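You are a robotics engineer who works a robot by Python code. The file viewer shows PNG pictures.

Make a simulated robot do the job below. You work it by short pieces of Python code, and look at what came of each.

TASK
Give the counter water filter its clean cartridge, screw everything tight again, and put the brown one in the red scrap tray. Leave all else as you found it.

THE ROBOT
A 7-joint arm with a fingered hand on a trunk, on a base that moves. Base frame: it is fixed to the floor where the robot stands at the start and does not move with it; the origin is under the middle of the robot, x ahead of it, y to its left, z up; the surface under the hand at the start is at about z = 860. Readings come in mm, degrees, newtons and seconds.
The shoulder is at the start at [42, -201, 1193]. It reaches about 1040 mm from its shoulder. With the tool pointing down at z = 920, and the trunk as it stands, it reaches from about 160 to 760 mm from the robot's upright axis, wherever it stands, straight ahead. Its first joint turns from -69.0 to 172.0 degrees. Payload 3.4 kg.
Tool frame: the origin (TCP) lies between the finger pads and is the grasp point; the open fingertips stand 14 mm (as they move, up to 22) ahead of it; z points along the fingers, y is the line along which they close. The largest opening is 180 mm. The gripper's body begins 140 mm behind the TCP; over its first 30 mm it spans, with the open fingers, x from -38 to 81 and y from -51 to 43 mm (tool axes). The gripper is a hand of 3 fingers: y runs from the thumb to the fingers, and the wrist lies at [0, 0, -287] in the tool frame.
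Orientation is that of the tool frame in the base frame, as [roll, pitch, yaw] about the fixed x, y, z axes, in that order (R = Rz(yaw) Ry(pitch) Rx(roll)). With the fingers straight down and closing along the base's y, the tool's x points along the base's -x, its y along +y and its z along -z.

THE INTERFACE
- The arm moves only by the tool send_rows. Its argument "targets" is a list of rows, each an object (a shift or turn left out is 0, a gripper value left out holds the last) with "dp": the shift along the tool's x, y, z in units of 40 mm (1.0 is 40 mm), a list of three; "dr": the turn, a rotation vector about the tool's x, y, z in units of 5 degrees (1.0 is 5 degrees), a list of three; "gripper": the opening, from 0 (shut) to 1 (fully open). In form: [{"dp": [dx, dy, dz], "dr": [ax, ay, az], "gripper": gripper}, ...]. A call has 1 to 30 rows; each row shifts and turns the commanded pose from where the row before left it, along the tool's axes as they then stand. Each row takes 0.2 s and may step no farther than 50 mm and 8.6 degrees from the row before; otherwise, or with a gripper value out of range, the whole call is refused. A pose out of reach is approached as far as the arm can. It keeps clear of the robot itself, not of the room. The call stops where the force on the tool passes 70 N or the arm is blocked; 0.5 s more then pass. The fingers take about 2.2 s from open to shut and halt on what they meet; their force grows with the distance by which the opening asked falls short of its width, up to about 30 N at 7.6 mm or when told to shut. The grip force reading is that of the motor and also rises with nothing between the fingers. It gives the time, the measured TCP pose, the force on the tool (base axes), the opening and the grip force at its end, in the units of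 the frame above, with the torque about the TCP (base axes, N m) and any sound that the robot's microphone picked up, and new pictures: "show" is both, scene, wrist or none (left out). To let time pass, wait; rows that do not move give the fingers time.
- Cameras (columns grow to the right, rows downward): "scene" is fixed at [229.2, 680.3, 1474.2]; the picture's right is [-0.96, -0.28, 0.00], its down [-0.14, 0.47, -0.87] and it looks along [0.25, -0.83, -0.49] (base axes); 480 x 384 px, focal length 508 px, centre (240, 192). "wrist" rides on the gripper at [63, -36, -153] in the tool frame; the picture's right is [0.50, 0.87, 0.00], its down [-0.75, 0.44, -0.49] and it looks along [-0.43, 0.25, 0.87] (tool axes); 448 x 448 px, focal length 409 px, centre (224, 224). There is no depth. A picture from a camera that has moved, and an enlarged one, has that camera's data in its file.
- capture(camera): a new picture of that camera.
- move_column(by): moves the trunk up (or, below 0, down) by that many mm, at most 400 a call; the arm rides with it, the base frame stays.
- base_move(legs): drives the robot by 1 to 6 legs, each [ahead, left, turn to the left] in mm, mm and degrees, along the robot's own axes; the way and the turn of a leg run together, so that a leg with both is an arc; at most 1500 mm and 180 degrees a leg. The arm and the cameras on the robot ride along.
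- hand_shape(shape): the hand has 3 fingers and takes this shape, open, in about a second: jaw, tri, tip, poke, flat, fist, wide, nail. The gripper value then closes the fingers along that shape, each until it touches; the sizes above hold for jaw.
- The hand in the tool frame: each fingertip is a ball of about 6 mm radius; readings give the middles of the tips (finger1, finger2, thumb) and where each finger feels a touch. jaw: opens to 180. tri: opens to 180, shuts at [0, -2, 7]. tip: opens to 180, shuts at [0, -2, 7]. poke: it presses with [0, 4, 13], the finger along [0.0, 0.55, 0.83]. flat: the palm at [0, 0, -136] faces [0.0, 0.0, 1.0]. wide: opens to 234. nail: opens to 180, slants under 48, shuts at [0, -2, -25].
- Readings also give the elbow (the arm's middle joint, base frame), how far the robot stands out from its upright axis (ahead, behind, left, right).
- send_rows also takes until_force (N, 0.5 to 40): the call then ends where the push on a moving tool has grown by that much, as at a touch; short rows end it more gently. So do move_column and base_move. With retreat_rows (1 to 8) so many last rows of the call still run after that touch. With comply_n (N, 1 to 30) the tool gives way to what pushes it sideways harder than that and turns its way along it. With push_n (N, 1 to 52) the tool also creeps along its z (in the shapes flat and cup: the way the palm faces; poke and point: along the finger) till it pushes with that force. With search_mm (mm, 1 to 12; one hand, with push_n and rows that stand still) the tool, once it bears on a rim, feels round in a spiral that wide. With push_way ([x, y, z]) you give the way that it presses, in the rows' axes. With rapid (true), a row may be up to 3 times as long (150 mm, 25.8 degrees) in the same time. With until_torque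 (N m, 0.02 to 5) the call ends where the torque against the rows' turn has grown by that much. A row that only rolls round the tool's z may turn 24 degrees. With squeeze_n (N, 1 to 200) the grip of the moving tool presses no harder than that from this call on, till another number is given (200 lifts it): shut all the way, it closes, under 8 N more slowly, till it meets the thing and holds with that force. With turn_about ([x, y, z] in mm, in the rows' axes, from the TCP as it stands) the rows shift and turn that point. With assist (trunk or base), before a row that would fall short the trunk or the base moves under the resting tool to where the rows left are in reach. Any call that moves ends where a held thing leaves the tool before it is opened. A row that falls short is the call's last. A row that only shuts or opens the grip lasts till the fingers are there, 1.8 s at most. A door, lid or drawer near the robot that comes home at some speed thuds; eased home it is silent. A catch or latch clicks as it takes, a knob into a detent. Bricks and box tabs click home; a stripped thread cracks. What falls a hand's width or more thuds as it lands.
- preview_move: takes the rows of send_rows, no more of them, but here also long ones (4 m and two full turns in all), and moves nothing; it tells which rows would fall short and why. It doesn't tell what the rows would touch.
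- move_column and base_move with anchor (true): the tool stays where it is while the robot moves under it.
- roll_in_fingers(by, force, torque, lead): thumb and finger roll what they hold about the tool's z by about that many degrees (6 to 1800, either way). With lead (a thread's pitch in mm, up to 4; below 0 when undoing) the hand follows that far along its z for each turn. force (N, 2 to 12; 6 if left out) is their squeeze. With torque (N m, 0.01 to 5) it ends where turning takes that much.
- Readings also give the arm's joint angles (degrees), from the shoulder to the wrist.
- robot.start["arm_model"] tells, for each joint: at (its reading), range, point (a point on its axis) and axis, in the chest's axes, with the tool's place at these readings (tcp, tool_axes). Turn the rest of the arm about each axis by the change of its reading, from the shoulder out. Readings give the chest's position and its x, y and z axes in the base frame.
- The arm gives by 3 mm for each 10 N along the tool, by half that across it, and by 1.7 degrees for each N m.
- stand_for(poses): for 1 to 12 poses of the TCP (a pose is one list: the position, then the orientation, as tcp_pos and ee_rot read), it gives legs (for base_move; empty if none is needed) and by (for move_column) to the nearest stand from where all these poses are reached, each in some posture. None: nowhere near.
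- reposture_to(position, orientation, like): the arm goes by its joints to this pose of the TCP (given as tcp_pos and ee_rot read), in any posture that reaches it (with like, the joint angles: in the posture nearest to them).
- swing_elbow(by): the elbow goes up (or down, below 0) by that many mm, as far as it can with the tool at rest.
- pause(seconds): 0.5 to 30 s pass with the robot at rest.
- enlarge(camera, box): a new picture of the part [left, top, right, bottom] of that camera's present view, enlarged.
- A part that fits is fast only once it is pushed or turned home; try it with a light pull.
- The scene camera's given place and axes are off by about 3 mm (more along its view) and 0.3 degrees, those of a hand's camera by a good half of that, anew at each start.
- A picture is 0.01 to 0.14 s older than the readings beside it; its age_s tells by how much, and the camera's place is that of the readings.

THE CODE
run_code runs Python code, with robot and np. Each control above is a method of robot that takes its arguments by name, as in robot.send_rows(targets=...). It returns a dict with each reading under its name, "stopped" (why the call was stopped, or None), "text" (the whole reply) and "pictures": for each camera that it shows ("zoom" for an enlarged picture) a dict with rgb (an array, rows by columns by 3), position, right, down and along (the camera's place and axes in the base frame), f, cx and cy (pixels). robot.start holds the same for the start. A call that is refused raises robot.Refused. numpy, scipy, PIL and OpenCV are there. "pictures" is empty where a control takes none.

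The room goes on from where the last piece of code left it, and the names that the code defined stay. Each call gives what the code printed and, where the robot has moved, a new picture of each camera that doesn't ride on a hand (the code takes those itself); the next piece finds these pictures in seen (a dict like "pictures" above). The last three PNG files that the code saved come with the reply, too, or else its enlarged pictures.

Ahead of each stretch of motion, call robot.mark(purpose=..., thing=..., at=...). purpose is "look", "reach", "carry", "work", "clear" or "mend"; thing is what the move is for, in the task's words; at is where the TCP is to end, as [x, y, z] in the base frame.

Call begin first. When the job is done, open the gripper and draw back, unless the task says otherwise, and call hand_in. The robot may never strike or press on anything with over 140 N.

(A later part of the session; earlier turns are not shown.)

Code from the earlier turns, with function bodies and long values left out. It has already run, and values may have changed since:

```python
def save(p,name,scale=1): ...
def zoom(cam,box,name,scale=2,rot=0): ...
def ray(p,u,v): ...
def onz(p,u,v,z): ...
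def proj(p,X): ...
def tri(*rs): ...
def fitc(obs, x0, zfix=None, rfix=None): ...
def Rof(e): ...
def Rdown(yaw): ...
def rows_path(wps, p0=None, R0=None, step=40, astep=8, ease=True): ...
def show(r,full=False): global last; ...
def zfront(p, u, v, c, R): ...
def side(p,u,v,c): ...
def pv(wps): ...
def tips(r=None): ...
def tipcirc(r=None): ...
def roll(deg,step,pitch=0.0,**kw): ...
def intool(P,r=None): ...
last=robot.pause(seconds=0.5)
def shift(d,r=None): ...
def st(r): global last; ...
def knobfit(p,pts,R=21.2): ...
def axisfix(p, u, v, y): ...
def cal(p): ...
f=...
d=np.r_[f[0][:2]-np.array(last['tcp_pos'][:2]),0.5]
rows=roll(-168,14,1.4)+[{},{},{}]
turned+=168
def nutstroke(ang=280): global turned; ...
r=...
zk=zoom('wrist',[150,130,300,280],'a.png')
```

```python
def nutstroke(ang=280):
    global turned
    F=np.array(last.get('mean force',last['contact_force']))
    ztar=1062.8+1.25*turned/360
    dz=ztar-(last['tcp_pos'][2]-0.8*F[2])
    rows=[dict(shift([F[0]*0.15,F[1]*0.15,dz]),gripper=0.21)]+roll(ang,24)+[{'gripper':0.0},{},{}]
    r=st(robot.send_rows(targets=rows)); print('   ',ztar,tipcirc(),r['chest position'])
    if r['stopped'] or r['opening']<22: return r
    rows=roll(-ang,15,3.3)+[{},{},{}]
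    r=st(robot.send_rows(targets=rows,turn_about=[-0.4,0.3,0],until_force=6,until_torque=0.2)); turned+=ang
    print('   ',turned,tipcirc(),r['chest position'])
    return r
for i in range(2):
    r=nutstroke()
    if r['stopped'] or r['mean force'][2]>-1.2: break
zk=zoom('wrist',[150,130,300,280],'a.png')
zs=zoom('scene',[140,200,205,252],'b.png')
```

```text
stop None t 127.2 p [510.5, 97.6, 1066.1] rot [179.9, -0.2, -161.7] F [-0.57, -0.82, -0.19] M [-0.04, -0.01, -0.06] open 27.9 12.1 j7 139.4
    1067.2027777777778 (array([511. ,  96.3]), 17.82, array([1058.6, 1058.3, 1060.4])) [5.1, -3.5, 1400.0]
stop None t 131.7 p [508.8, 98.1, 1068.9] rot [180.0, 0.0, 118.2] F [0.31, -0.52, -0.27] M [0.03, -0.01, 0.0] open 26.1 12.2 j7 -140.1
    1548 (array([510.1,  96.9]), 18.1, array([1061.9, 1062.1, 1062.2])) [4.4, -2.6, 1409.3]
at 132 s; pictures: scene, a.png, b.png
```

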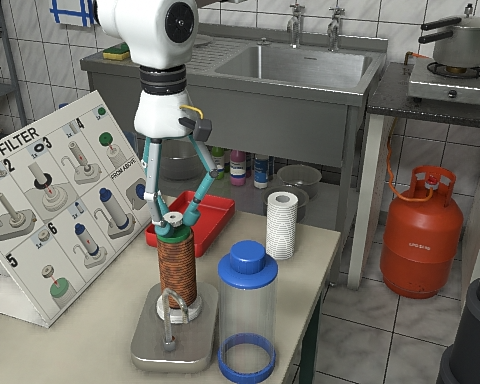

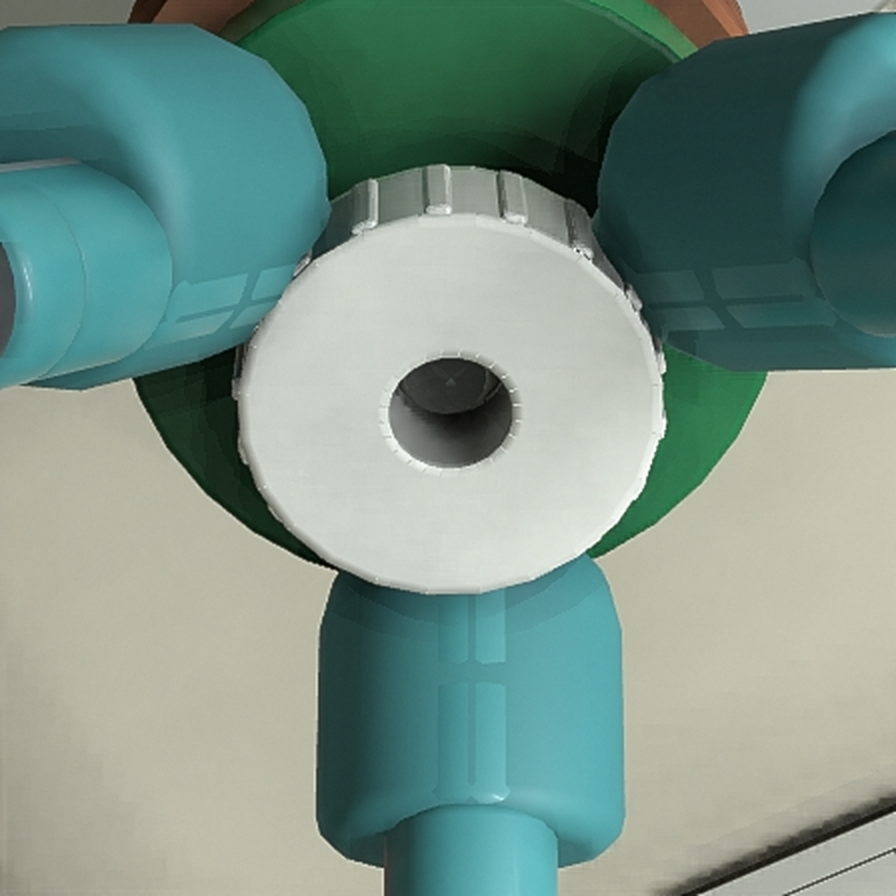

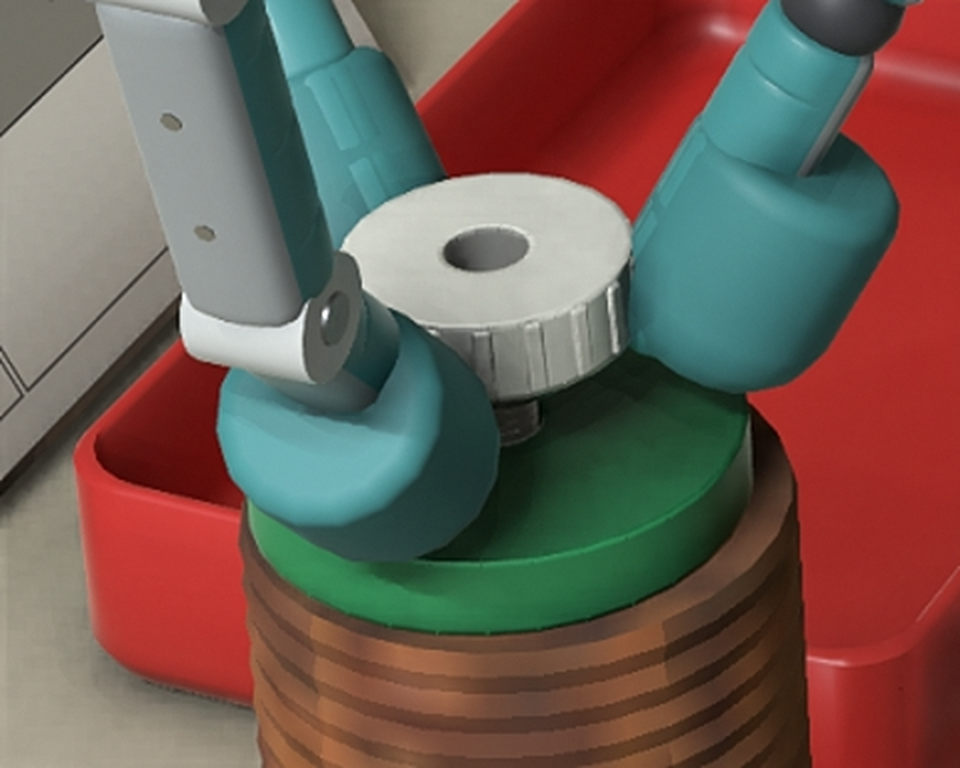

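```python
robot.mark(purpose='carry',thing='knurled nut',at=[410,-10,878])
p=np.array(last['tcp_pos']); NutFree=dict(p=p.copy(),rot=last['ee_rot'],tips=tipcirc())
rows=rows_path([(p+[0,0,12],None,None,3),(p+[0,0,30],None,None,5)])
r=st(robot.send_rows(targets=rows+[{},{}],until_force=3)); print(tipcirc(),r['chest position'])
zk=zoom('wrist',[150,130,300,280],'a.png')
zs=zoom('scene',[140,185,215,245],'b.png')
```

```text
stop None t 134.0 p [508.6, 97.4, 1097.5] rot [179.9, -0.1, 118.1] F [-0.14, -0.17, 0.09] M [0.04, 0.02, 0.02] open 26.1 11.8 j7 -139.9
(array([510.1,  96.1]), 18.22, array([1090.5, 1090.2, 1090.8])) [4.4, -2.4, 1409.3]
at 134 s; pictures: scene, a.png, b.png
```

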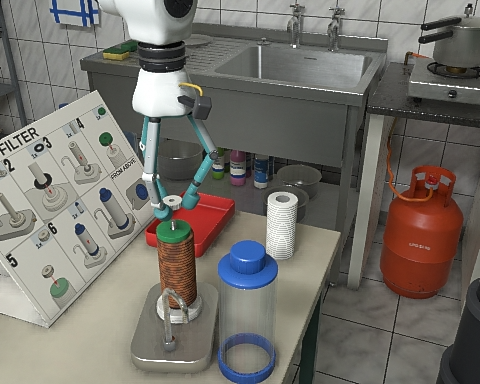

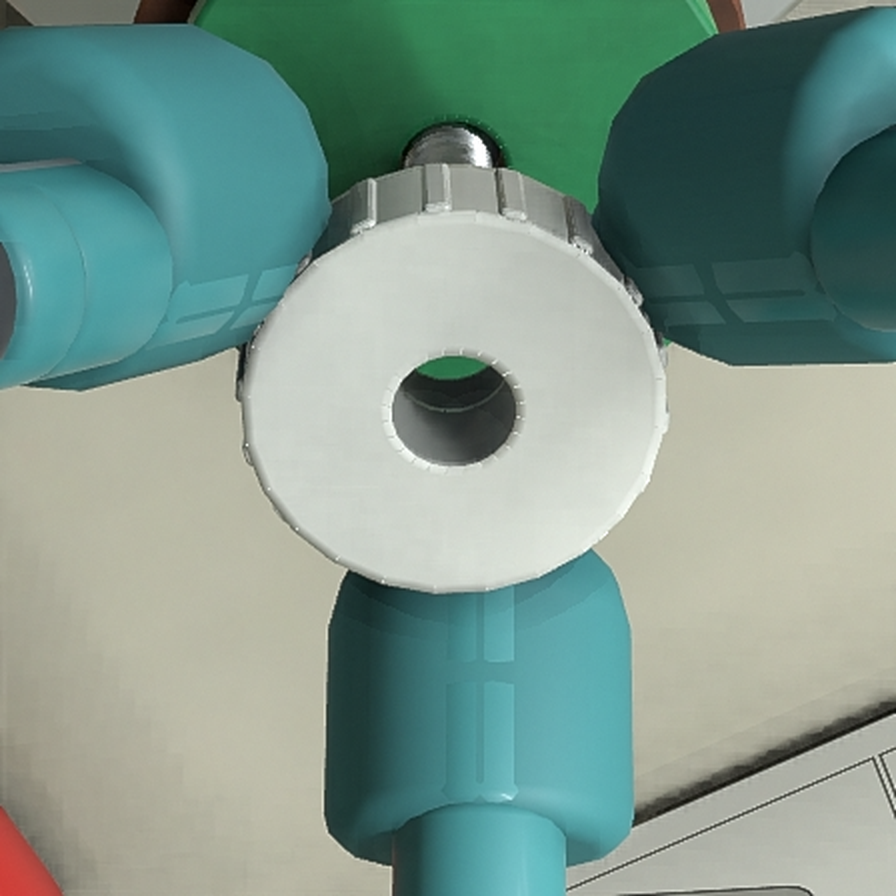

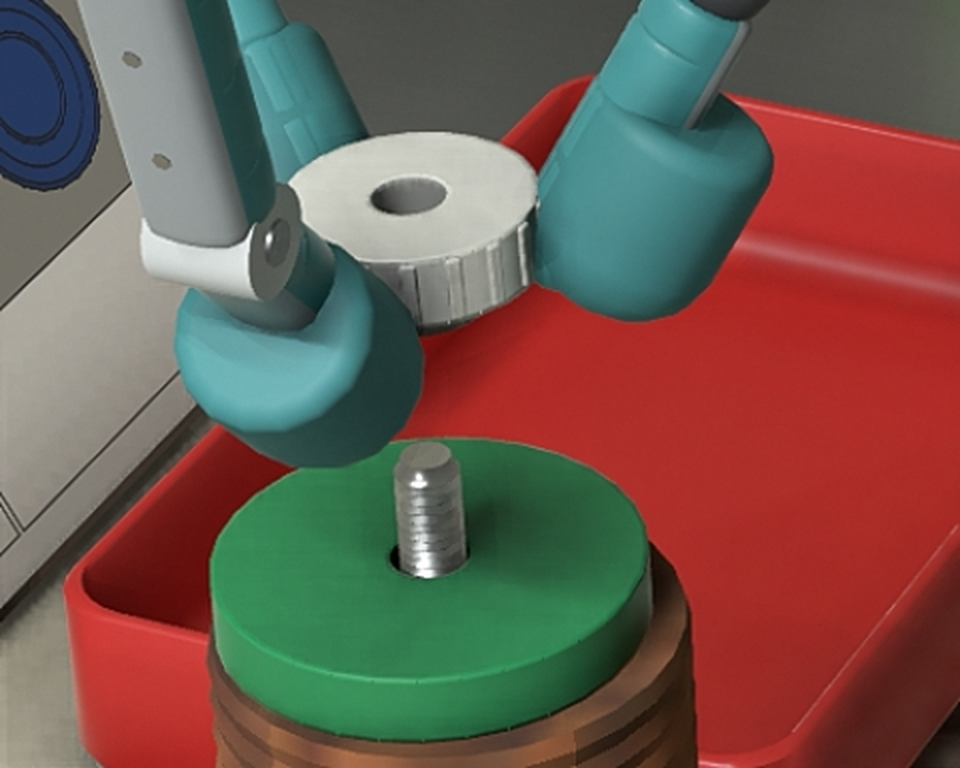

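```python
zstud=zs
rows=rows_path([((470,50,1095),Rdown(108),None,30),((425,-5,1040),Rdown(98),None,40),((412,-18,915),Rdown(86),None,42),((412,-18,886),Rdown(86),None,15)])
print(len(rows),robot.preview_move(targets=rows)['text'])
r=st(robot.send_rows(targets=rows+[{}])); print(r['chest position'],r['joint angles'])
r=st(robot.send_rows(targets=[shift([0,0,-2.5])]*7,until_force=1.5)); print(tipcirc())
zk=zoom('wrist',[150,130,300,280],'a.png')
zs=zoom('scene',[210,240,300,312],'b.png')
```

```text
12 every row is in reach
fingertips at the last pose, as now bent (base frame): [[424.0, -6.0, 880.0], [423.0, -36.0, 880.0], [396.0, -18.0, 881.0]]
stop None t 137.1 p [413.7, -19.3, 885.6] rot [180.0, 0.0, 86.4] F [0.0, -0.2, -0.5] M [0.02, -0.03, 0.0] open 26.0 12.1 j7 -101.1
[4.4, -4.7, 1408.5] [72.9, 26.9, -103.3, 97.2, -108.9, 71.8, -101.1]
stop stopped in row 7: the force on the tool changed by as much as was asked; the commanded pose now lies on the row's line, as far along as the tool got t 139.1 p [411.8, -17.8, 873.9] rot [180.0, 0.0, 86.4] F [-1.0, -0.1, -0.1] M [0.03, -0.05, -0.01] open 26.8 12.4 j7 -101.3
  > stopped in row 7: the force on the tool changed by as much as was asked; the commanded pose now lies on the row's line, as far along as the tool got
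(array([412.4, -19.7]), 18.22, array([866.9, 866.6, 867.2]))
at 139 s; pictures: scene, a.png, b.png
```

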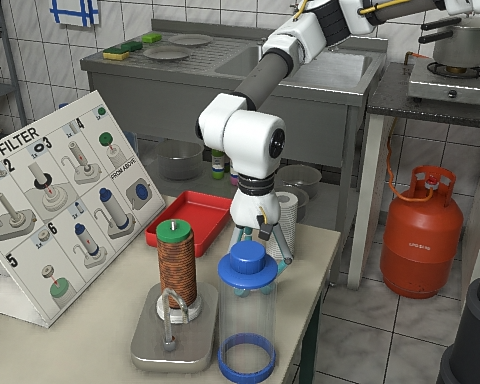

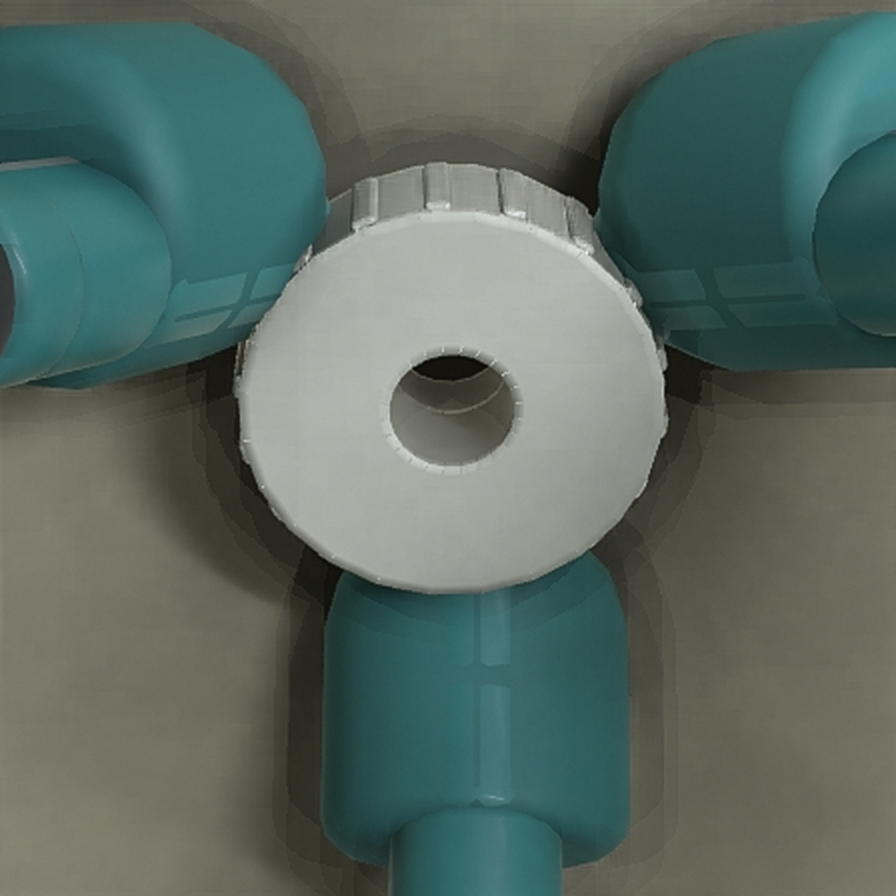

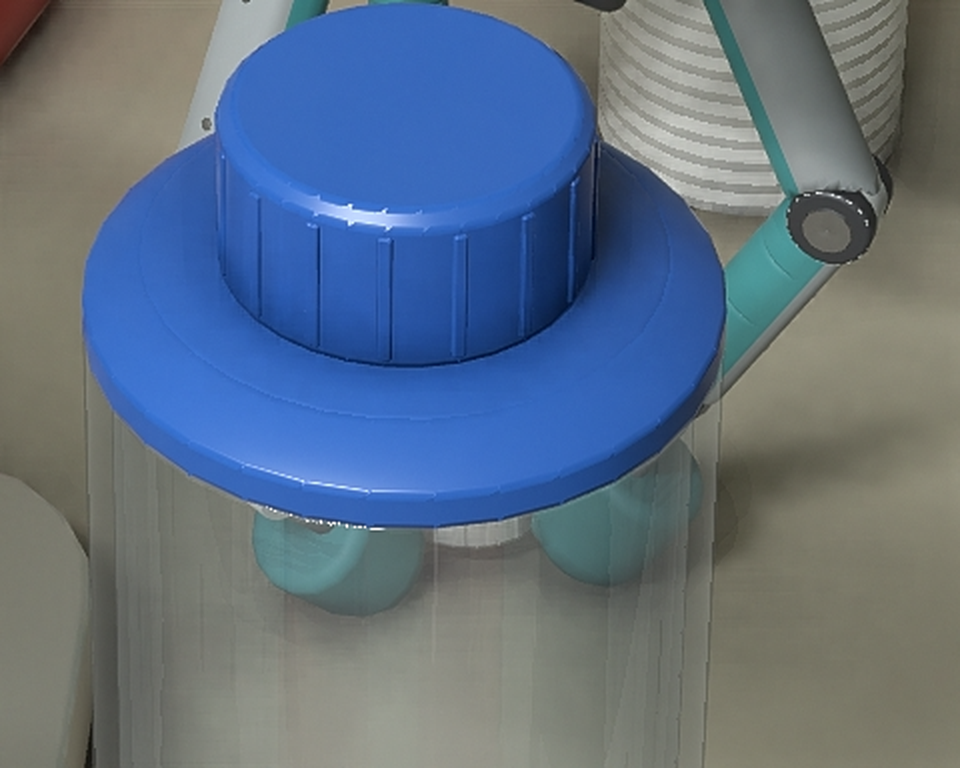

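```python
NutPark=dict(p=np.array(last['tcp_pos']),rot=last['ee_rot'],c=tipcirc()[0])
robot.mark(purpose='clear',thing='knurled nut',at=[412,-18,910])
p=np.array(last['tcp_pos'])
r=st(robot.send_rows(targets=[{'gripper':0.24}]+rows_path([(p+[0,0,10],None,0.26,10),(p+[0,0,40],None,0.3,30)])))
zk=zoom('wrist',[150,90,300,240],'a.png')
robot.mark(purpose='reach',thing='green cap',at=[510,96,1051])
rows=rows_path([((425,0,1040),None,0.38,45),((460,45,1092),None,0.38,40),((510,96.3,1082),None,0.38,30)])
r=st(robot.send_rows(targets=rows+[{},{}])); print(r['chest position'])
zk2=zoom('wrist',[140,100,310,270],'b.png')
zs=zoom('scene',[140,195,215,255],'c.png')
```

```text
stop None t 141.6 p [414.5, -17.7, 914.7] rot [180.0, 0.0, 86.4] F [-0.1, -0.1, -0.3] M [0.01, 0.03, 0.0] open 54.1 0.0 j7 -100.5
stop None t 143.8 p [508.8, 94.5, 1082.4] rot [-179.8, 0.2, 86.3] F [0.61, 0.49, -0.16] M [0.0, 0.02, 0.02] open 68.2 0.0 j7 -108.7
[4.3, -2.2, 1408.6]
at 144 s; pictures: scene, a.png, b.png, c.png
```

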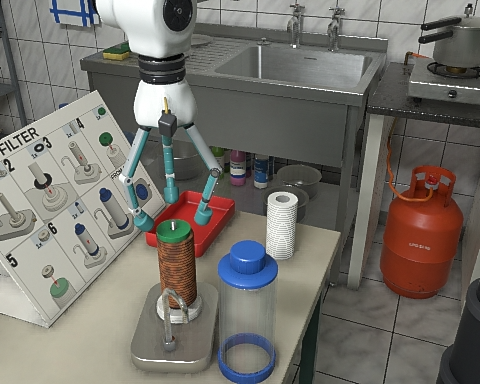

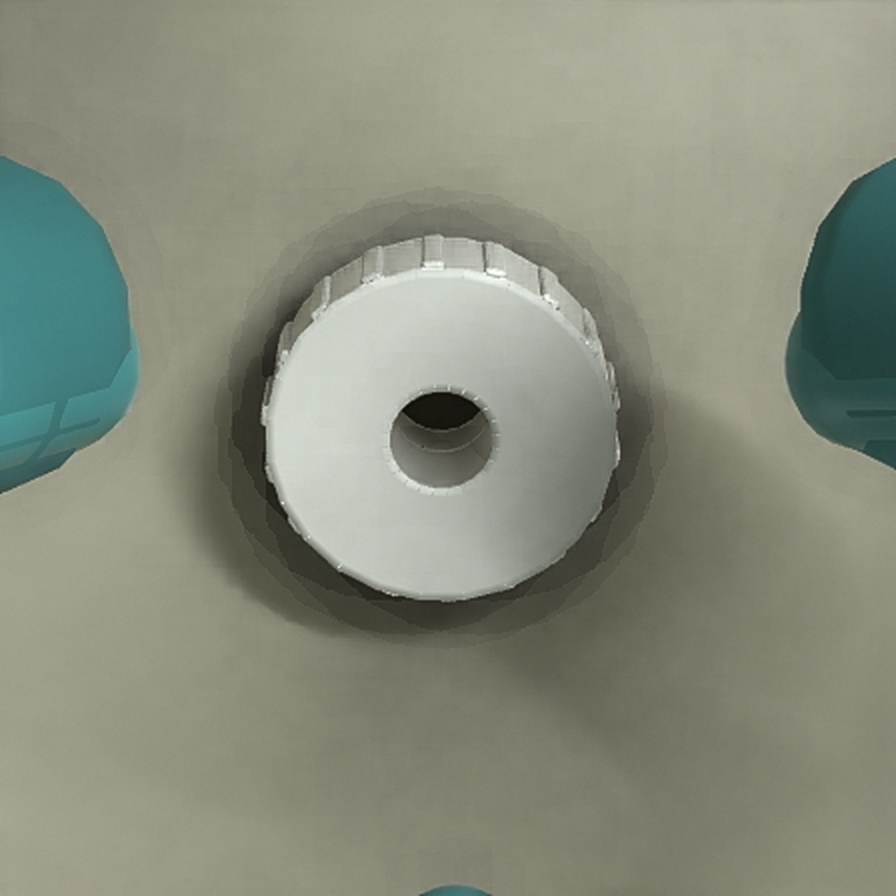

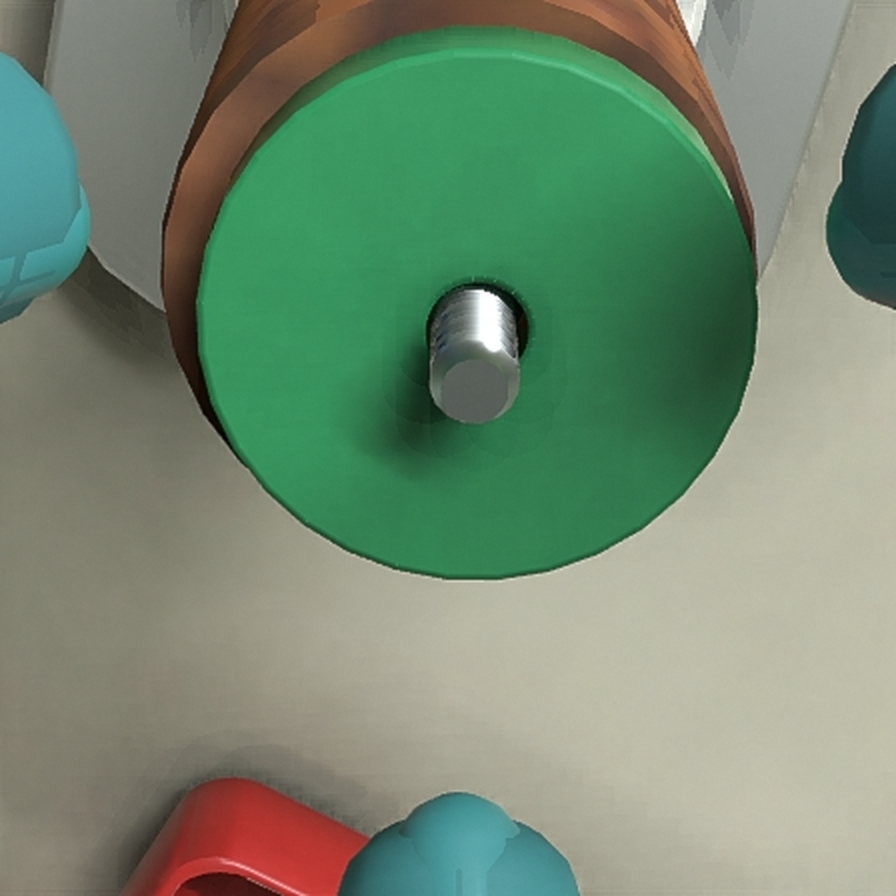

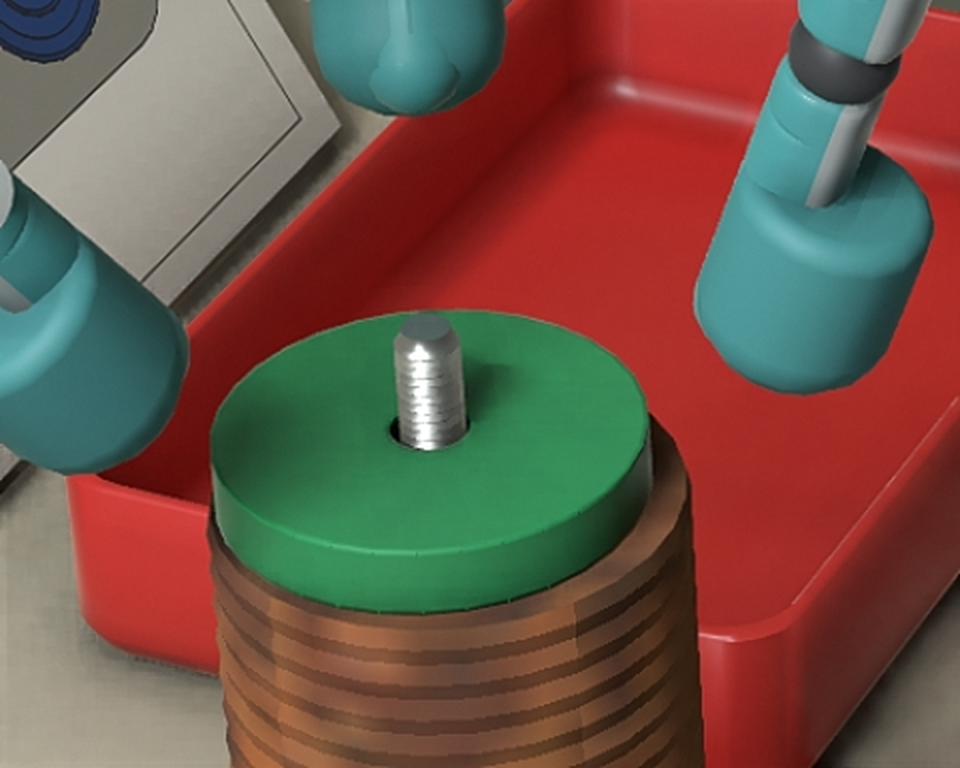

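```python
print('nut',fitc([(cal(zk),[(270,435),(617,435),(443,271),(443,601),(320,318),(566,318),(322,552),(565,552)])],[410,-20,873,15],rfix=14.6)[0], NutPark)
f=fitc([(cal(zk2),[(198,320),(757,320),(478,50),(478,579),(280,125),(676,125),(285,508),(672,505)])],[510,104,1047,25],zfix=1046.8); print(f)
print('stud',onz(cal(zk2),475/2,391/2,1061))
A=f[0][:2]
rows=rows_path([((*A,1062),None,0.37,10),((*A,1051.0),None,0.37,4)])
r=st(robot.send_rows(targets=rows+[{},{}],until_force=3)); print(tipcirc())
zk=zoom('wrist',[140,110,310,280],'a.png')
zs=zoom('scene',[140,195,215,255],'b.png')
```

```text
nut [413.3 -20.7 873.8  15. ] {'p': array([411.8, -17.8, 873.9]), 'rot': [180.0, 0.0, 86.4], 'c': array([412.4, -19.7])}
(array([ 510.1,   96.1, 1055.5,   25.7]), array([-0.1, -0.1, -0.1, -0. ,  0.1,  0. , -0. ,  0.1]))
stud [ 509.8   95.9 1061. ]
stop None t 145.7 p [510.8, 97.8, 1049.1] rot [179.9, 0.0, 86.4] F [-0.12, 0.25, 0.19] M [-0.01, 0.02, 0.02] open 66.8 0.1 j7 -109.0
(array([510.2,  97.4]), 40.08, array([1042.6, 1042.7, 1042.2]))
at 146 s; pictures: scene, a.png, b.png
```

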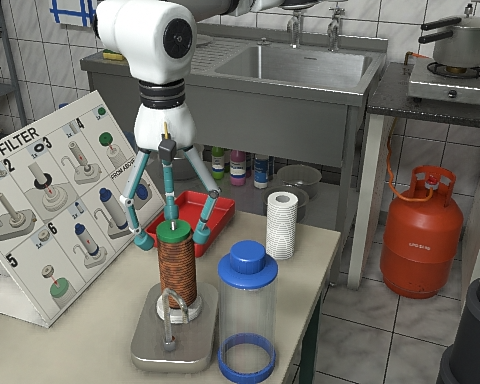

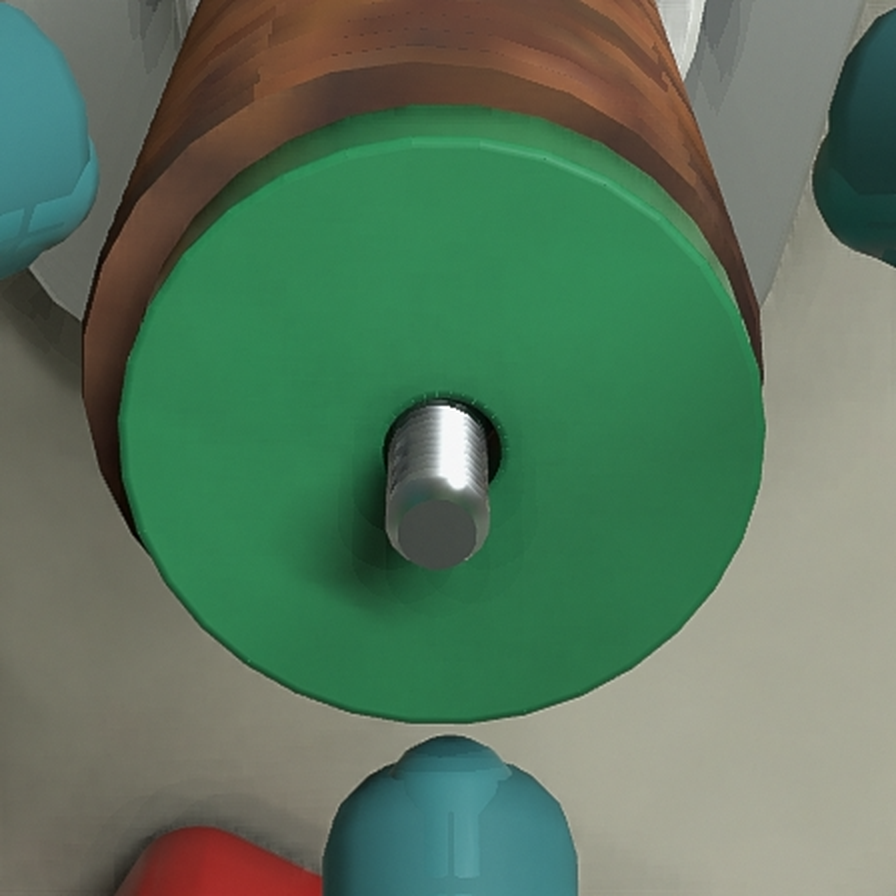

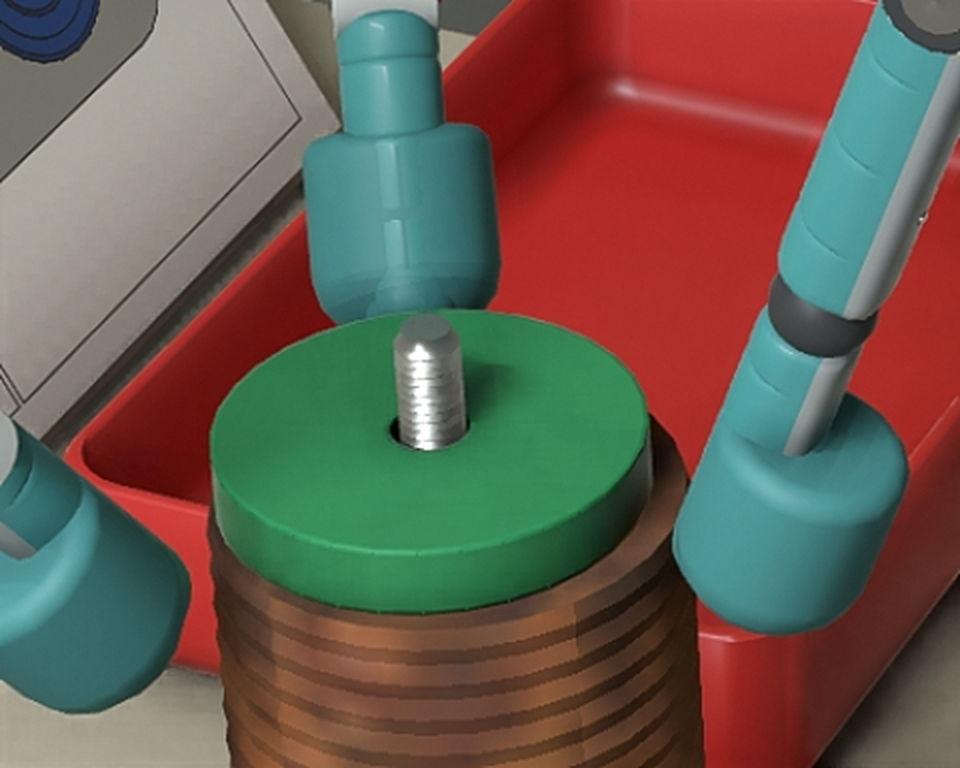

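```python
r=st(robot.send_rows(targets=[shift([-0.3,-1.1,1.5]),{'gripper':0.0},{},{}],squeeze_n=8)); print(tipcirc(),r['fingertips'],r.get('touch'))
zk=zoom('wrist',[140,110,310,280],'a.png')
zs=zoom('scene',[140,195,215,255],'b.png')
```

```text
stop None t 147.7 p [512.0, 97.8, 1051.4] rot [179.9, 0.0, 86.4] F [-0.39, 0.43, 1.22] M [0.03, 0.03, 0.03] open 47.5 8.5 j7 -109.1
(array([511.7,  97.6]), 28.72, array([1044.8, 1043.9, 1043.8])) [[24.9, 13.6, 6.6], [-25.0, 14.3, 7.5], [0.1, -29.0, 7.5]] [[21.4, 11.9, 6.8], [-22.0, 12.9, 7.1], [-0.1, -25.1, 7.3]]
at 148 s; pictures: scene, a.png, b.png
```

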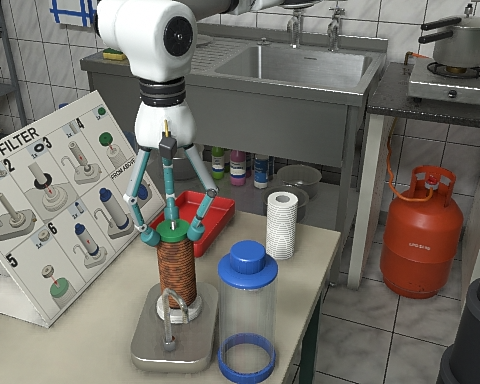

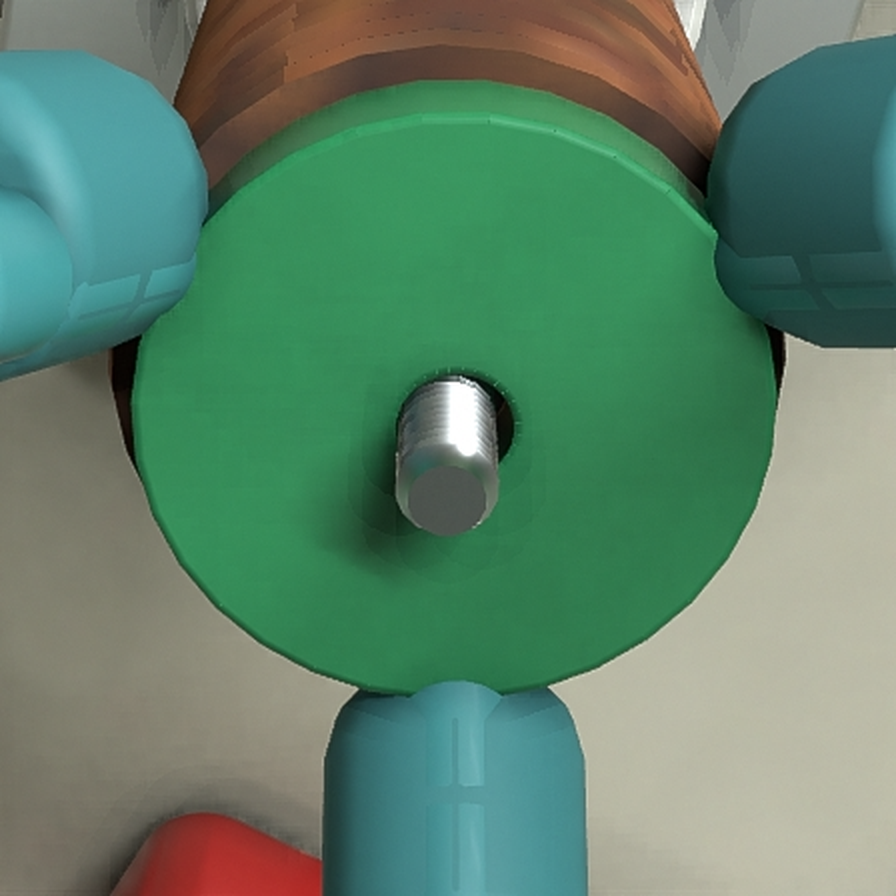

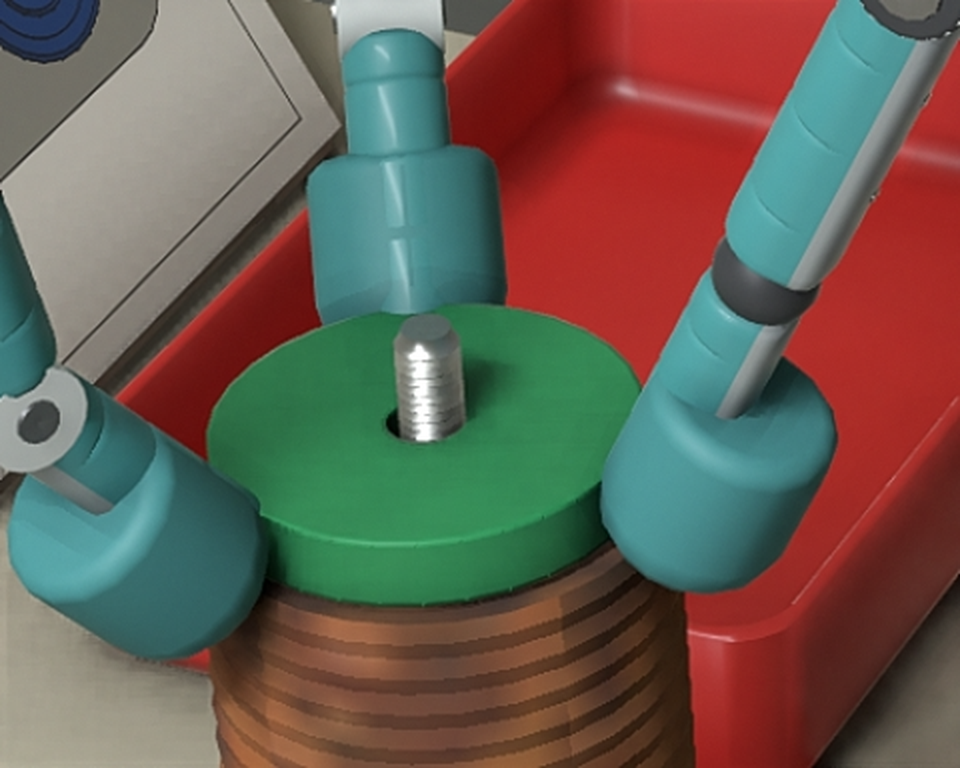

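```python
robot.mark(purpose='carry',thing='green cap',at=[400,50,875])
p=np.array(last['tcp_pos']); CapHold=dict(p=p.copy(),rot=last['ee_rot'],tips=tipcirc())
rows=rows_path([(p+[-0.6,-0.3,20],None,None,4),(p+[-0.6,-0.3,45],None,None,5)])
r=st(robot.send_rows(targets=rows+[{},{}],until_force=3)); print(tipcirc(),r['chest position'])
zk=zoom('wrist',[140,110,310,280],'a.png')
zs=zoom('scene',[135,180,220,248],'b.png')
```

```text
stop None t 150.5 p [509.8, 96.2, 1095.2] rot [179.9, 0.0, 86.4] F [0.07, -0.26, -0.45] M [0.01, 0.01, 0.02] open 47.6 8.1 j7 -108.3
(array([509.7,  96.6]), 28.84, array([1088.3, 1087.6, 1087.6])) [4.2, -2.5, 1408.6]
at 151 s; pictures: scene, a.png, b.png
```

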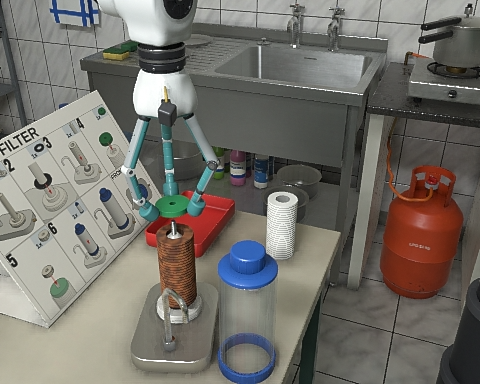

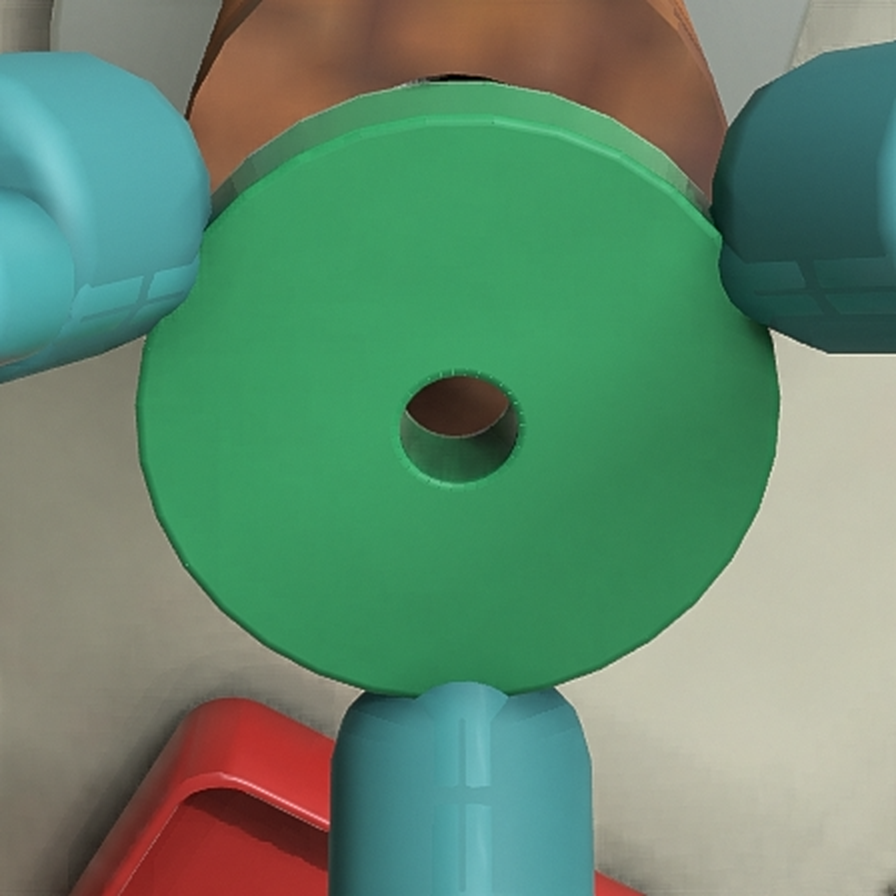

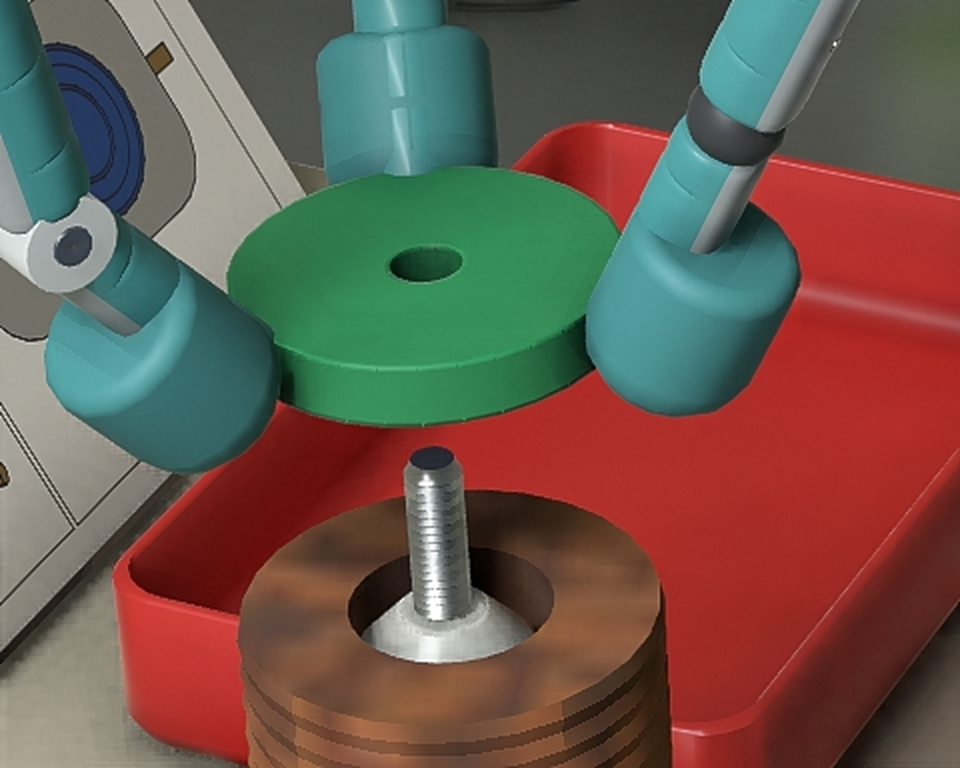

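```python
robot.mark(purpose='carry',thing='green cap',at=[377,150,1085])
zh=zoom('scene',[210,225,285,285],'c.png')
rows=rows_path([((440,124,1108),None,None,28),((377,150,1097),None,None,24)])
r=st(robot.send_rows(targets=rows+[{},{}])); print(tipcirc(),r['chest position'])
zk=zoom('wrist',[110,70,340,300],'a.png')
zs=zoom('scene',[205,210,295,282],'b.png')
```

```text
stop None t 152.3 p [380.7, 152.9, 1098.0] rot [179.8, 0.1, 86.4] F [-0.19, -0.11, -0.42] M [-0.02, 0.01, -0.02] open 48.0 8.0 j7 -86.9
(array([379.9, 152.2]), 28.22, array([1090.6, 1090.5, 1090.4])) [4.8, -0.6, 1408.7]
at 152 s; pictures: scene, c.png, a.png, b.png
```

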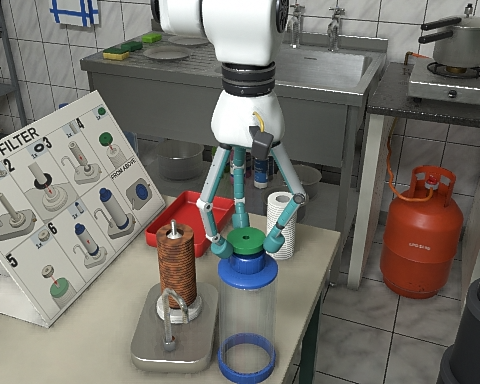

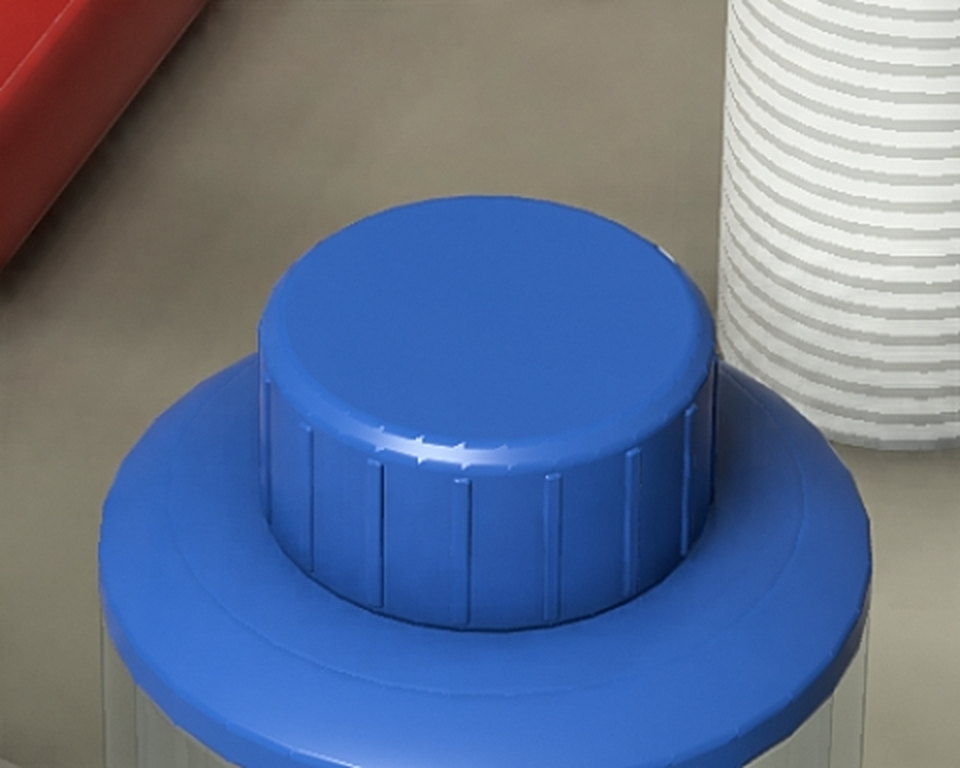

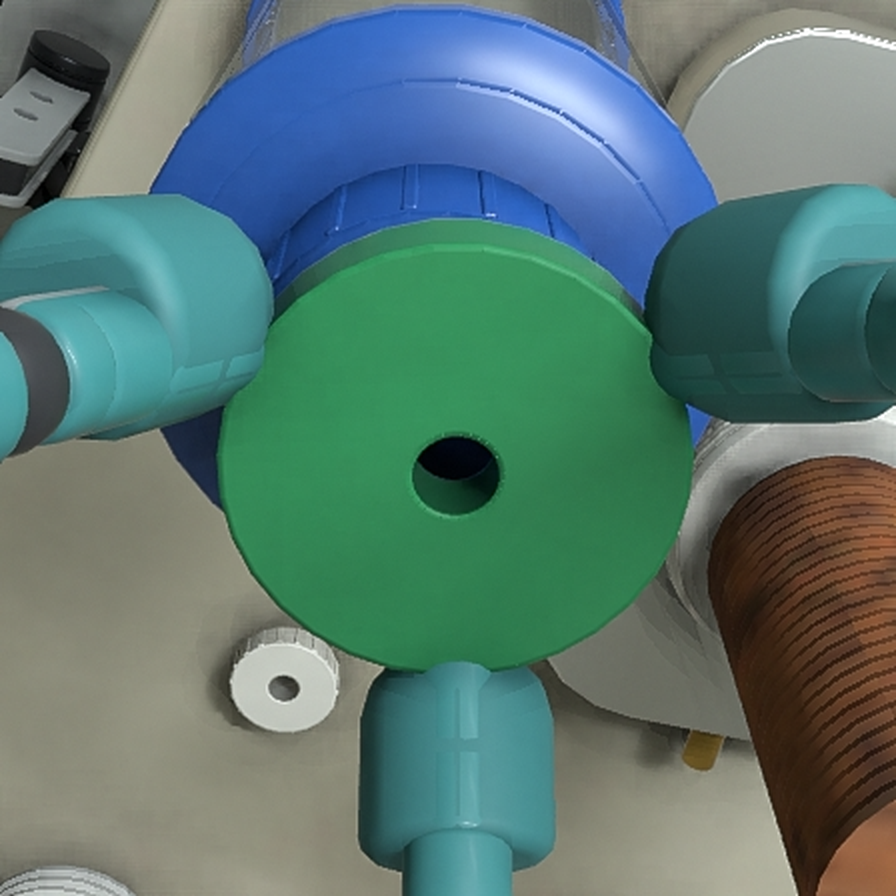

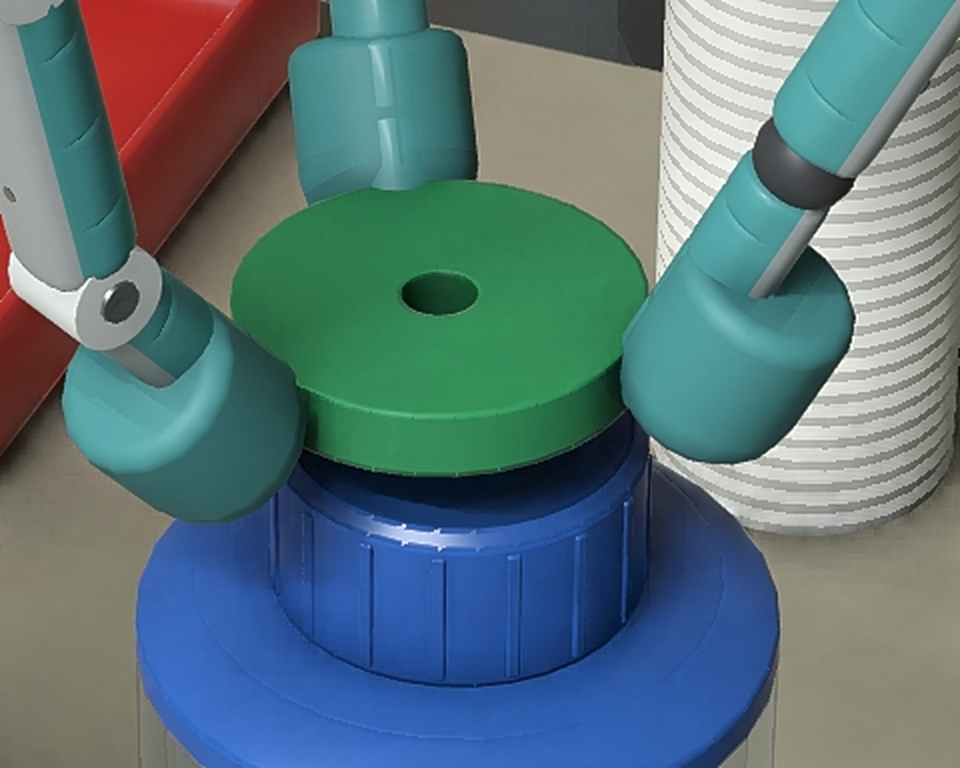

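```python
a=onz(zs,440/2,293/2,last['tcp_pos'][2]-3.8); b=fitc([(zh,[(275,325),(698,318),(483,197),(486,447)])],[377,150,1073,21],zfix=1073)[0]
print(a,b, b[:2]-a[:2])
fl=fitc([(cal(zk),[(435,6),(152,190),(718,200),(250,75),(625,70),(190,472),(700,440)])],[377,150,1043,41],zfix=1043); print(fl)
cp=fitc([(cal(zk),[(220,465),(694,465),(457,245),(300,295),(615,295),(290,622),(625,620)])],[377,150,1043,25],zfix=last['tcp_pos'][2]-3.8); print(cp)
```

```text
[ 376.8  152.9 1094.2] [ 374.9  150.5 1073.    21.9] [-1.9 -2.3]
(array([ 377.3,  150.6, 1042.9,   41.1]), array([ 0.3,  0.2, -0.2, -0.6,  0.3,  0.1, -0.1]))
(array([ 379.1,  152.9, 1051.7,   25.8]), array([-0.3, -0.3, -0.1,  0.2,  0.2,  0.1,  0.2]))
at 152 s; pictures: none, as the robot has not moved
```

```python
p=np.array(last['tcp_pos'])
rows=rows_path([(p+[-1.0,-1.7,-6],None,None,3),(p+[-1.0,-1.7,-17],None,None,1.6)])
r=st(robot.send_rows(targets=rows,until_force=1.2)); print(tipcirc())
zs=zoom('scene',[205,210,295,282],'b.png')
```

```text
stop stopped in row 9: the force on the tool changed by as much as was asked; the commanded pose now lies on the row's line, as far along as the tool got t 154.6 p [377.2, 147.5, 1086.6] rot [179.9, 0.0, 86.4] F [1.3, -0.2, -0.3] M [-0.02, -0.03, -0.03] open 46.7 7.8 j7 -86.6
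  > stopped in row 9: the force on the tool changed by as much as was asked; the commanded pose now lies on the row's line, as far along as the tool got
(array([377.1, 148. ]), 28.87, array([1079.7, 1079. , 1079. ]))
at 155 s; pictures: scene, b.png
```

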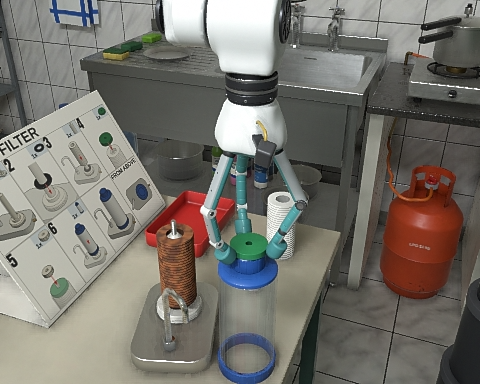

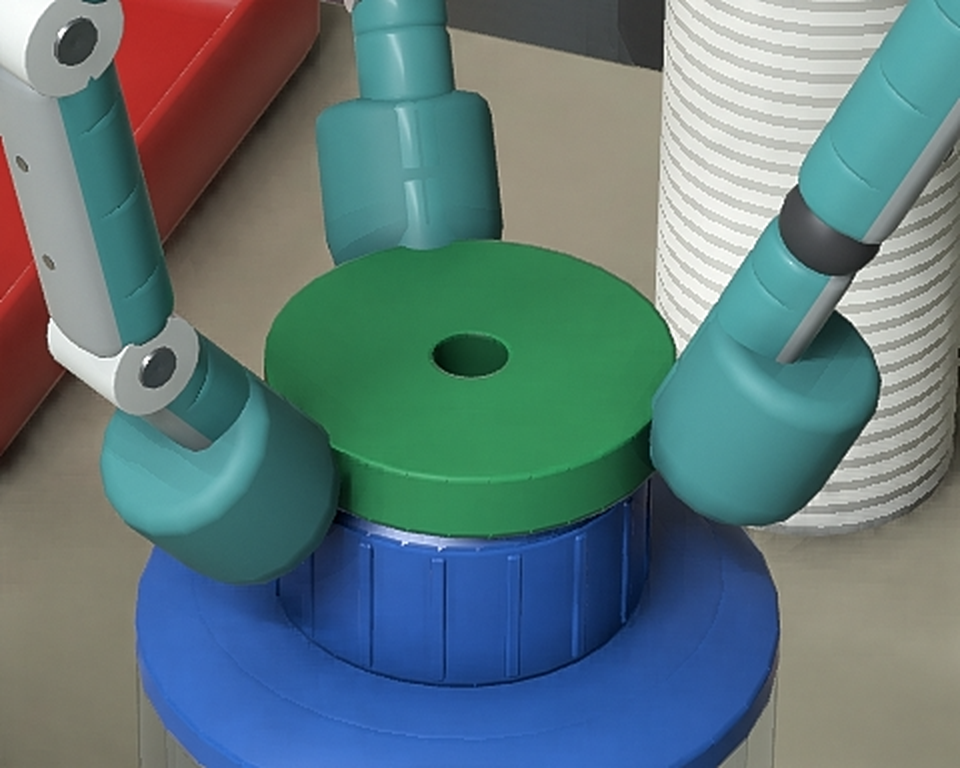

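```python
r=st(robot.send_rows(targets=[shift([0.3,1.0,-1.3]),{},{'gripper':0.38},{}]))
CapPark=dict(p=np.array(last['tcp_pos']),rot=last['ee_rot'])
zs=zoom('scene',[205,210,295,282],'a.png')
zk=zoom('wrist',[110,70,340,300],'b.png')
```

```text
stop None t 156.3 p [376.5, 148.9, 1084.7] rot [179.9, 0.0, 86.4] F [-0.17, -0.26, 0.93] M [0.01, 0.02, 0.0] open 68.9 0.1 j7 -86.6
at 156 s; pictures: scene, a.png, b.png
```

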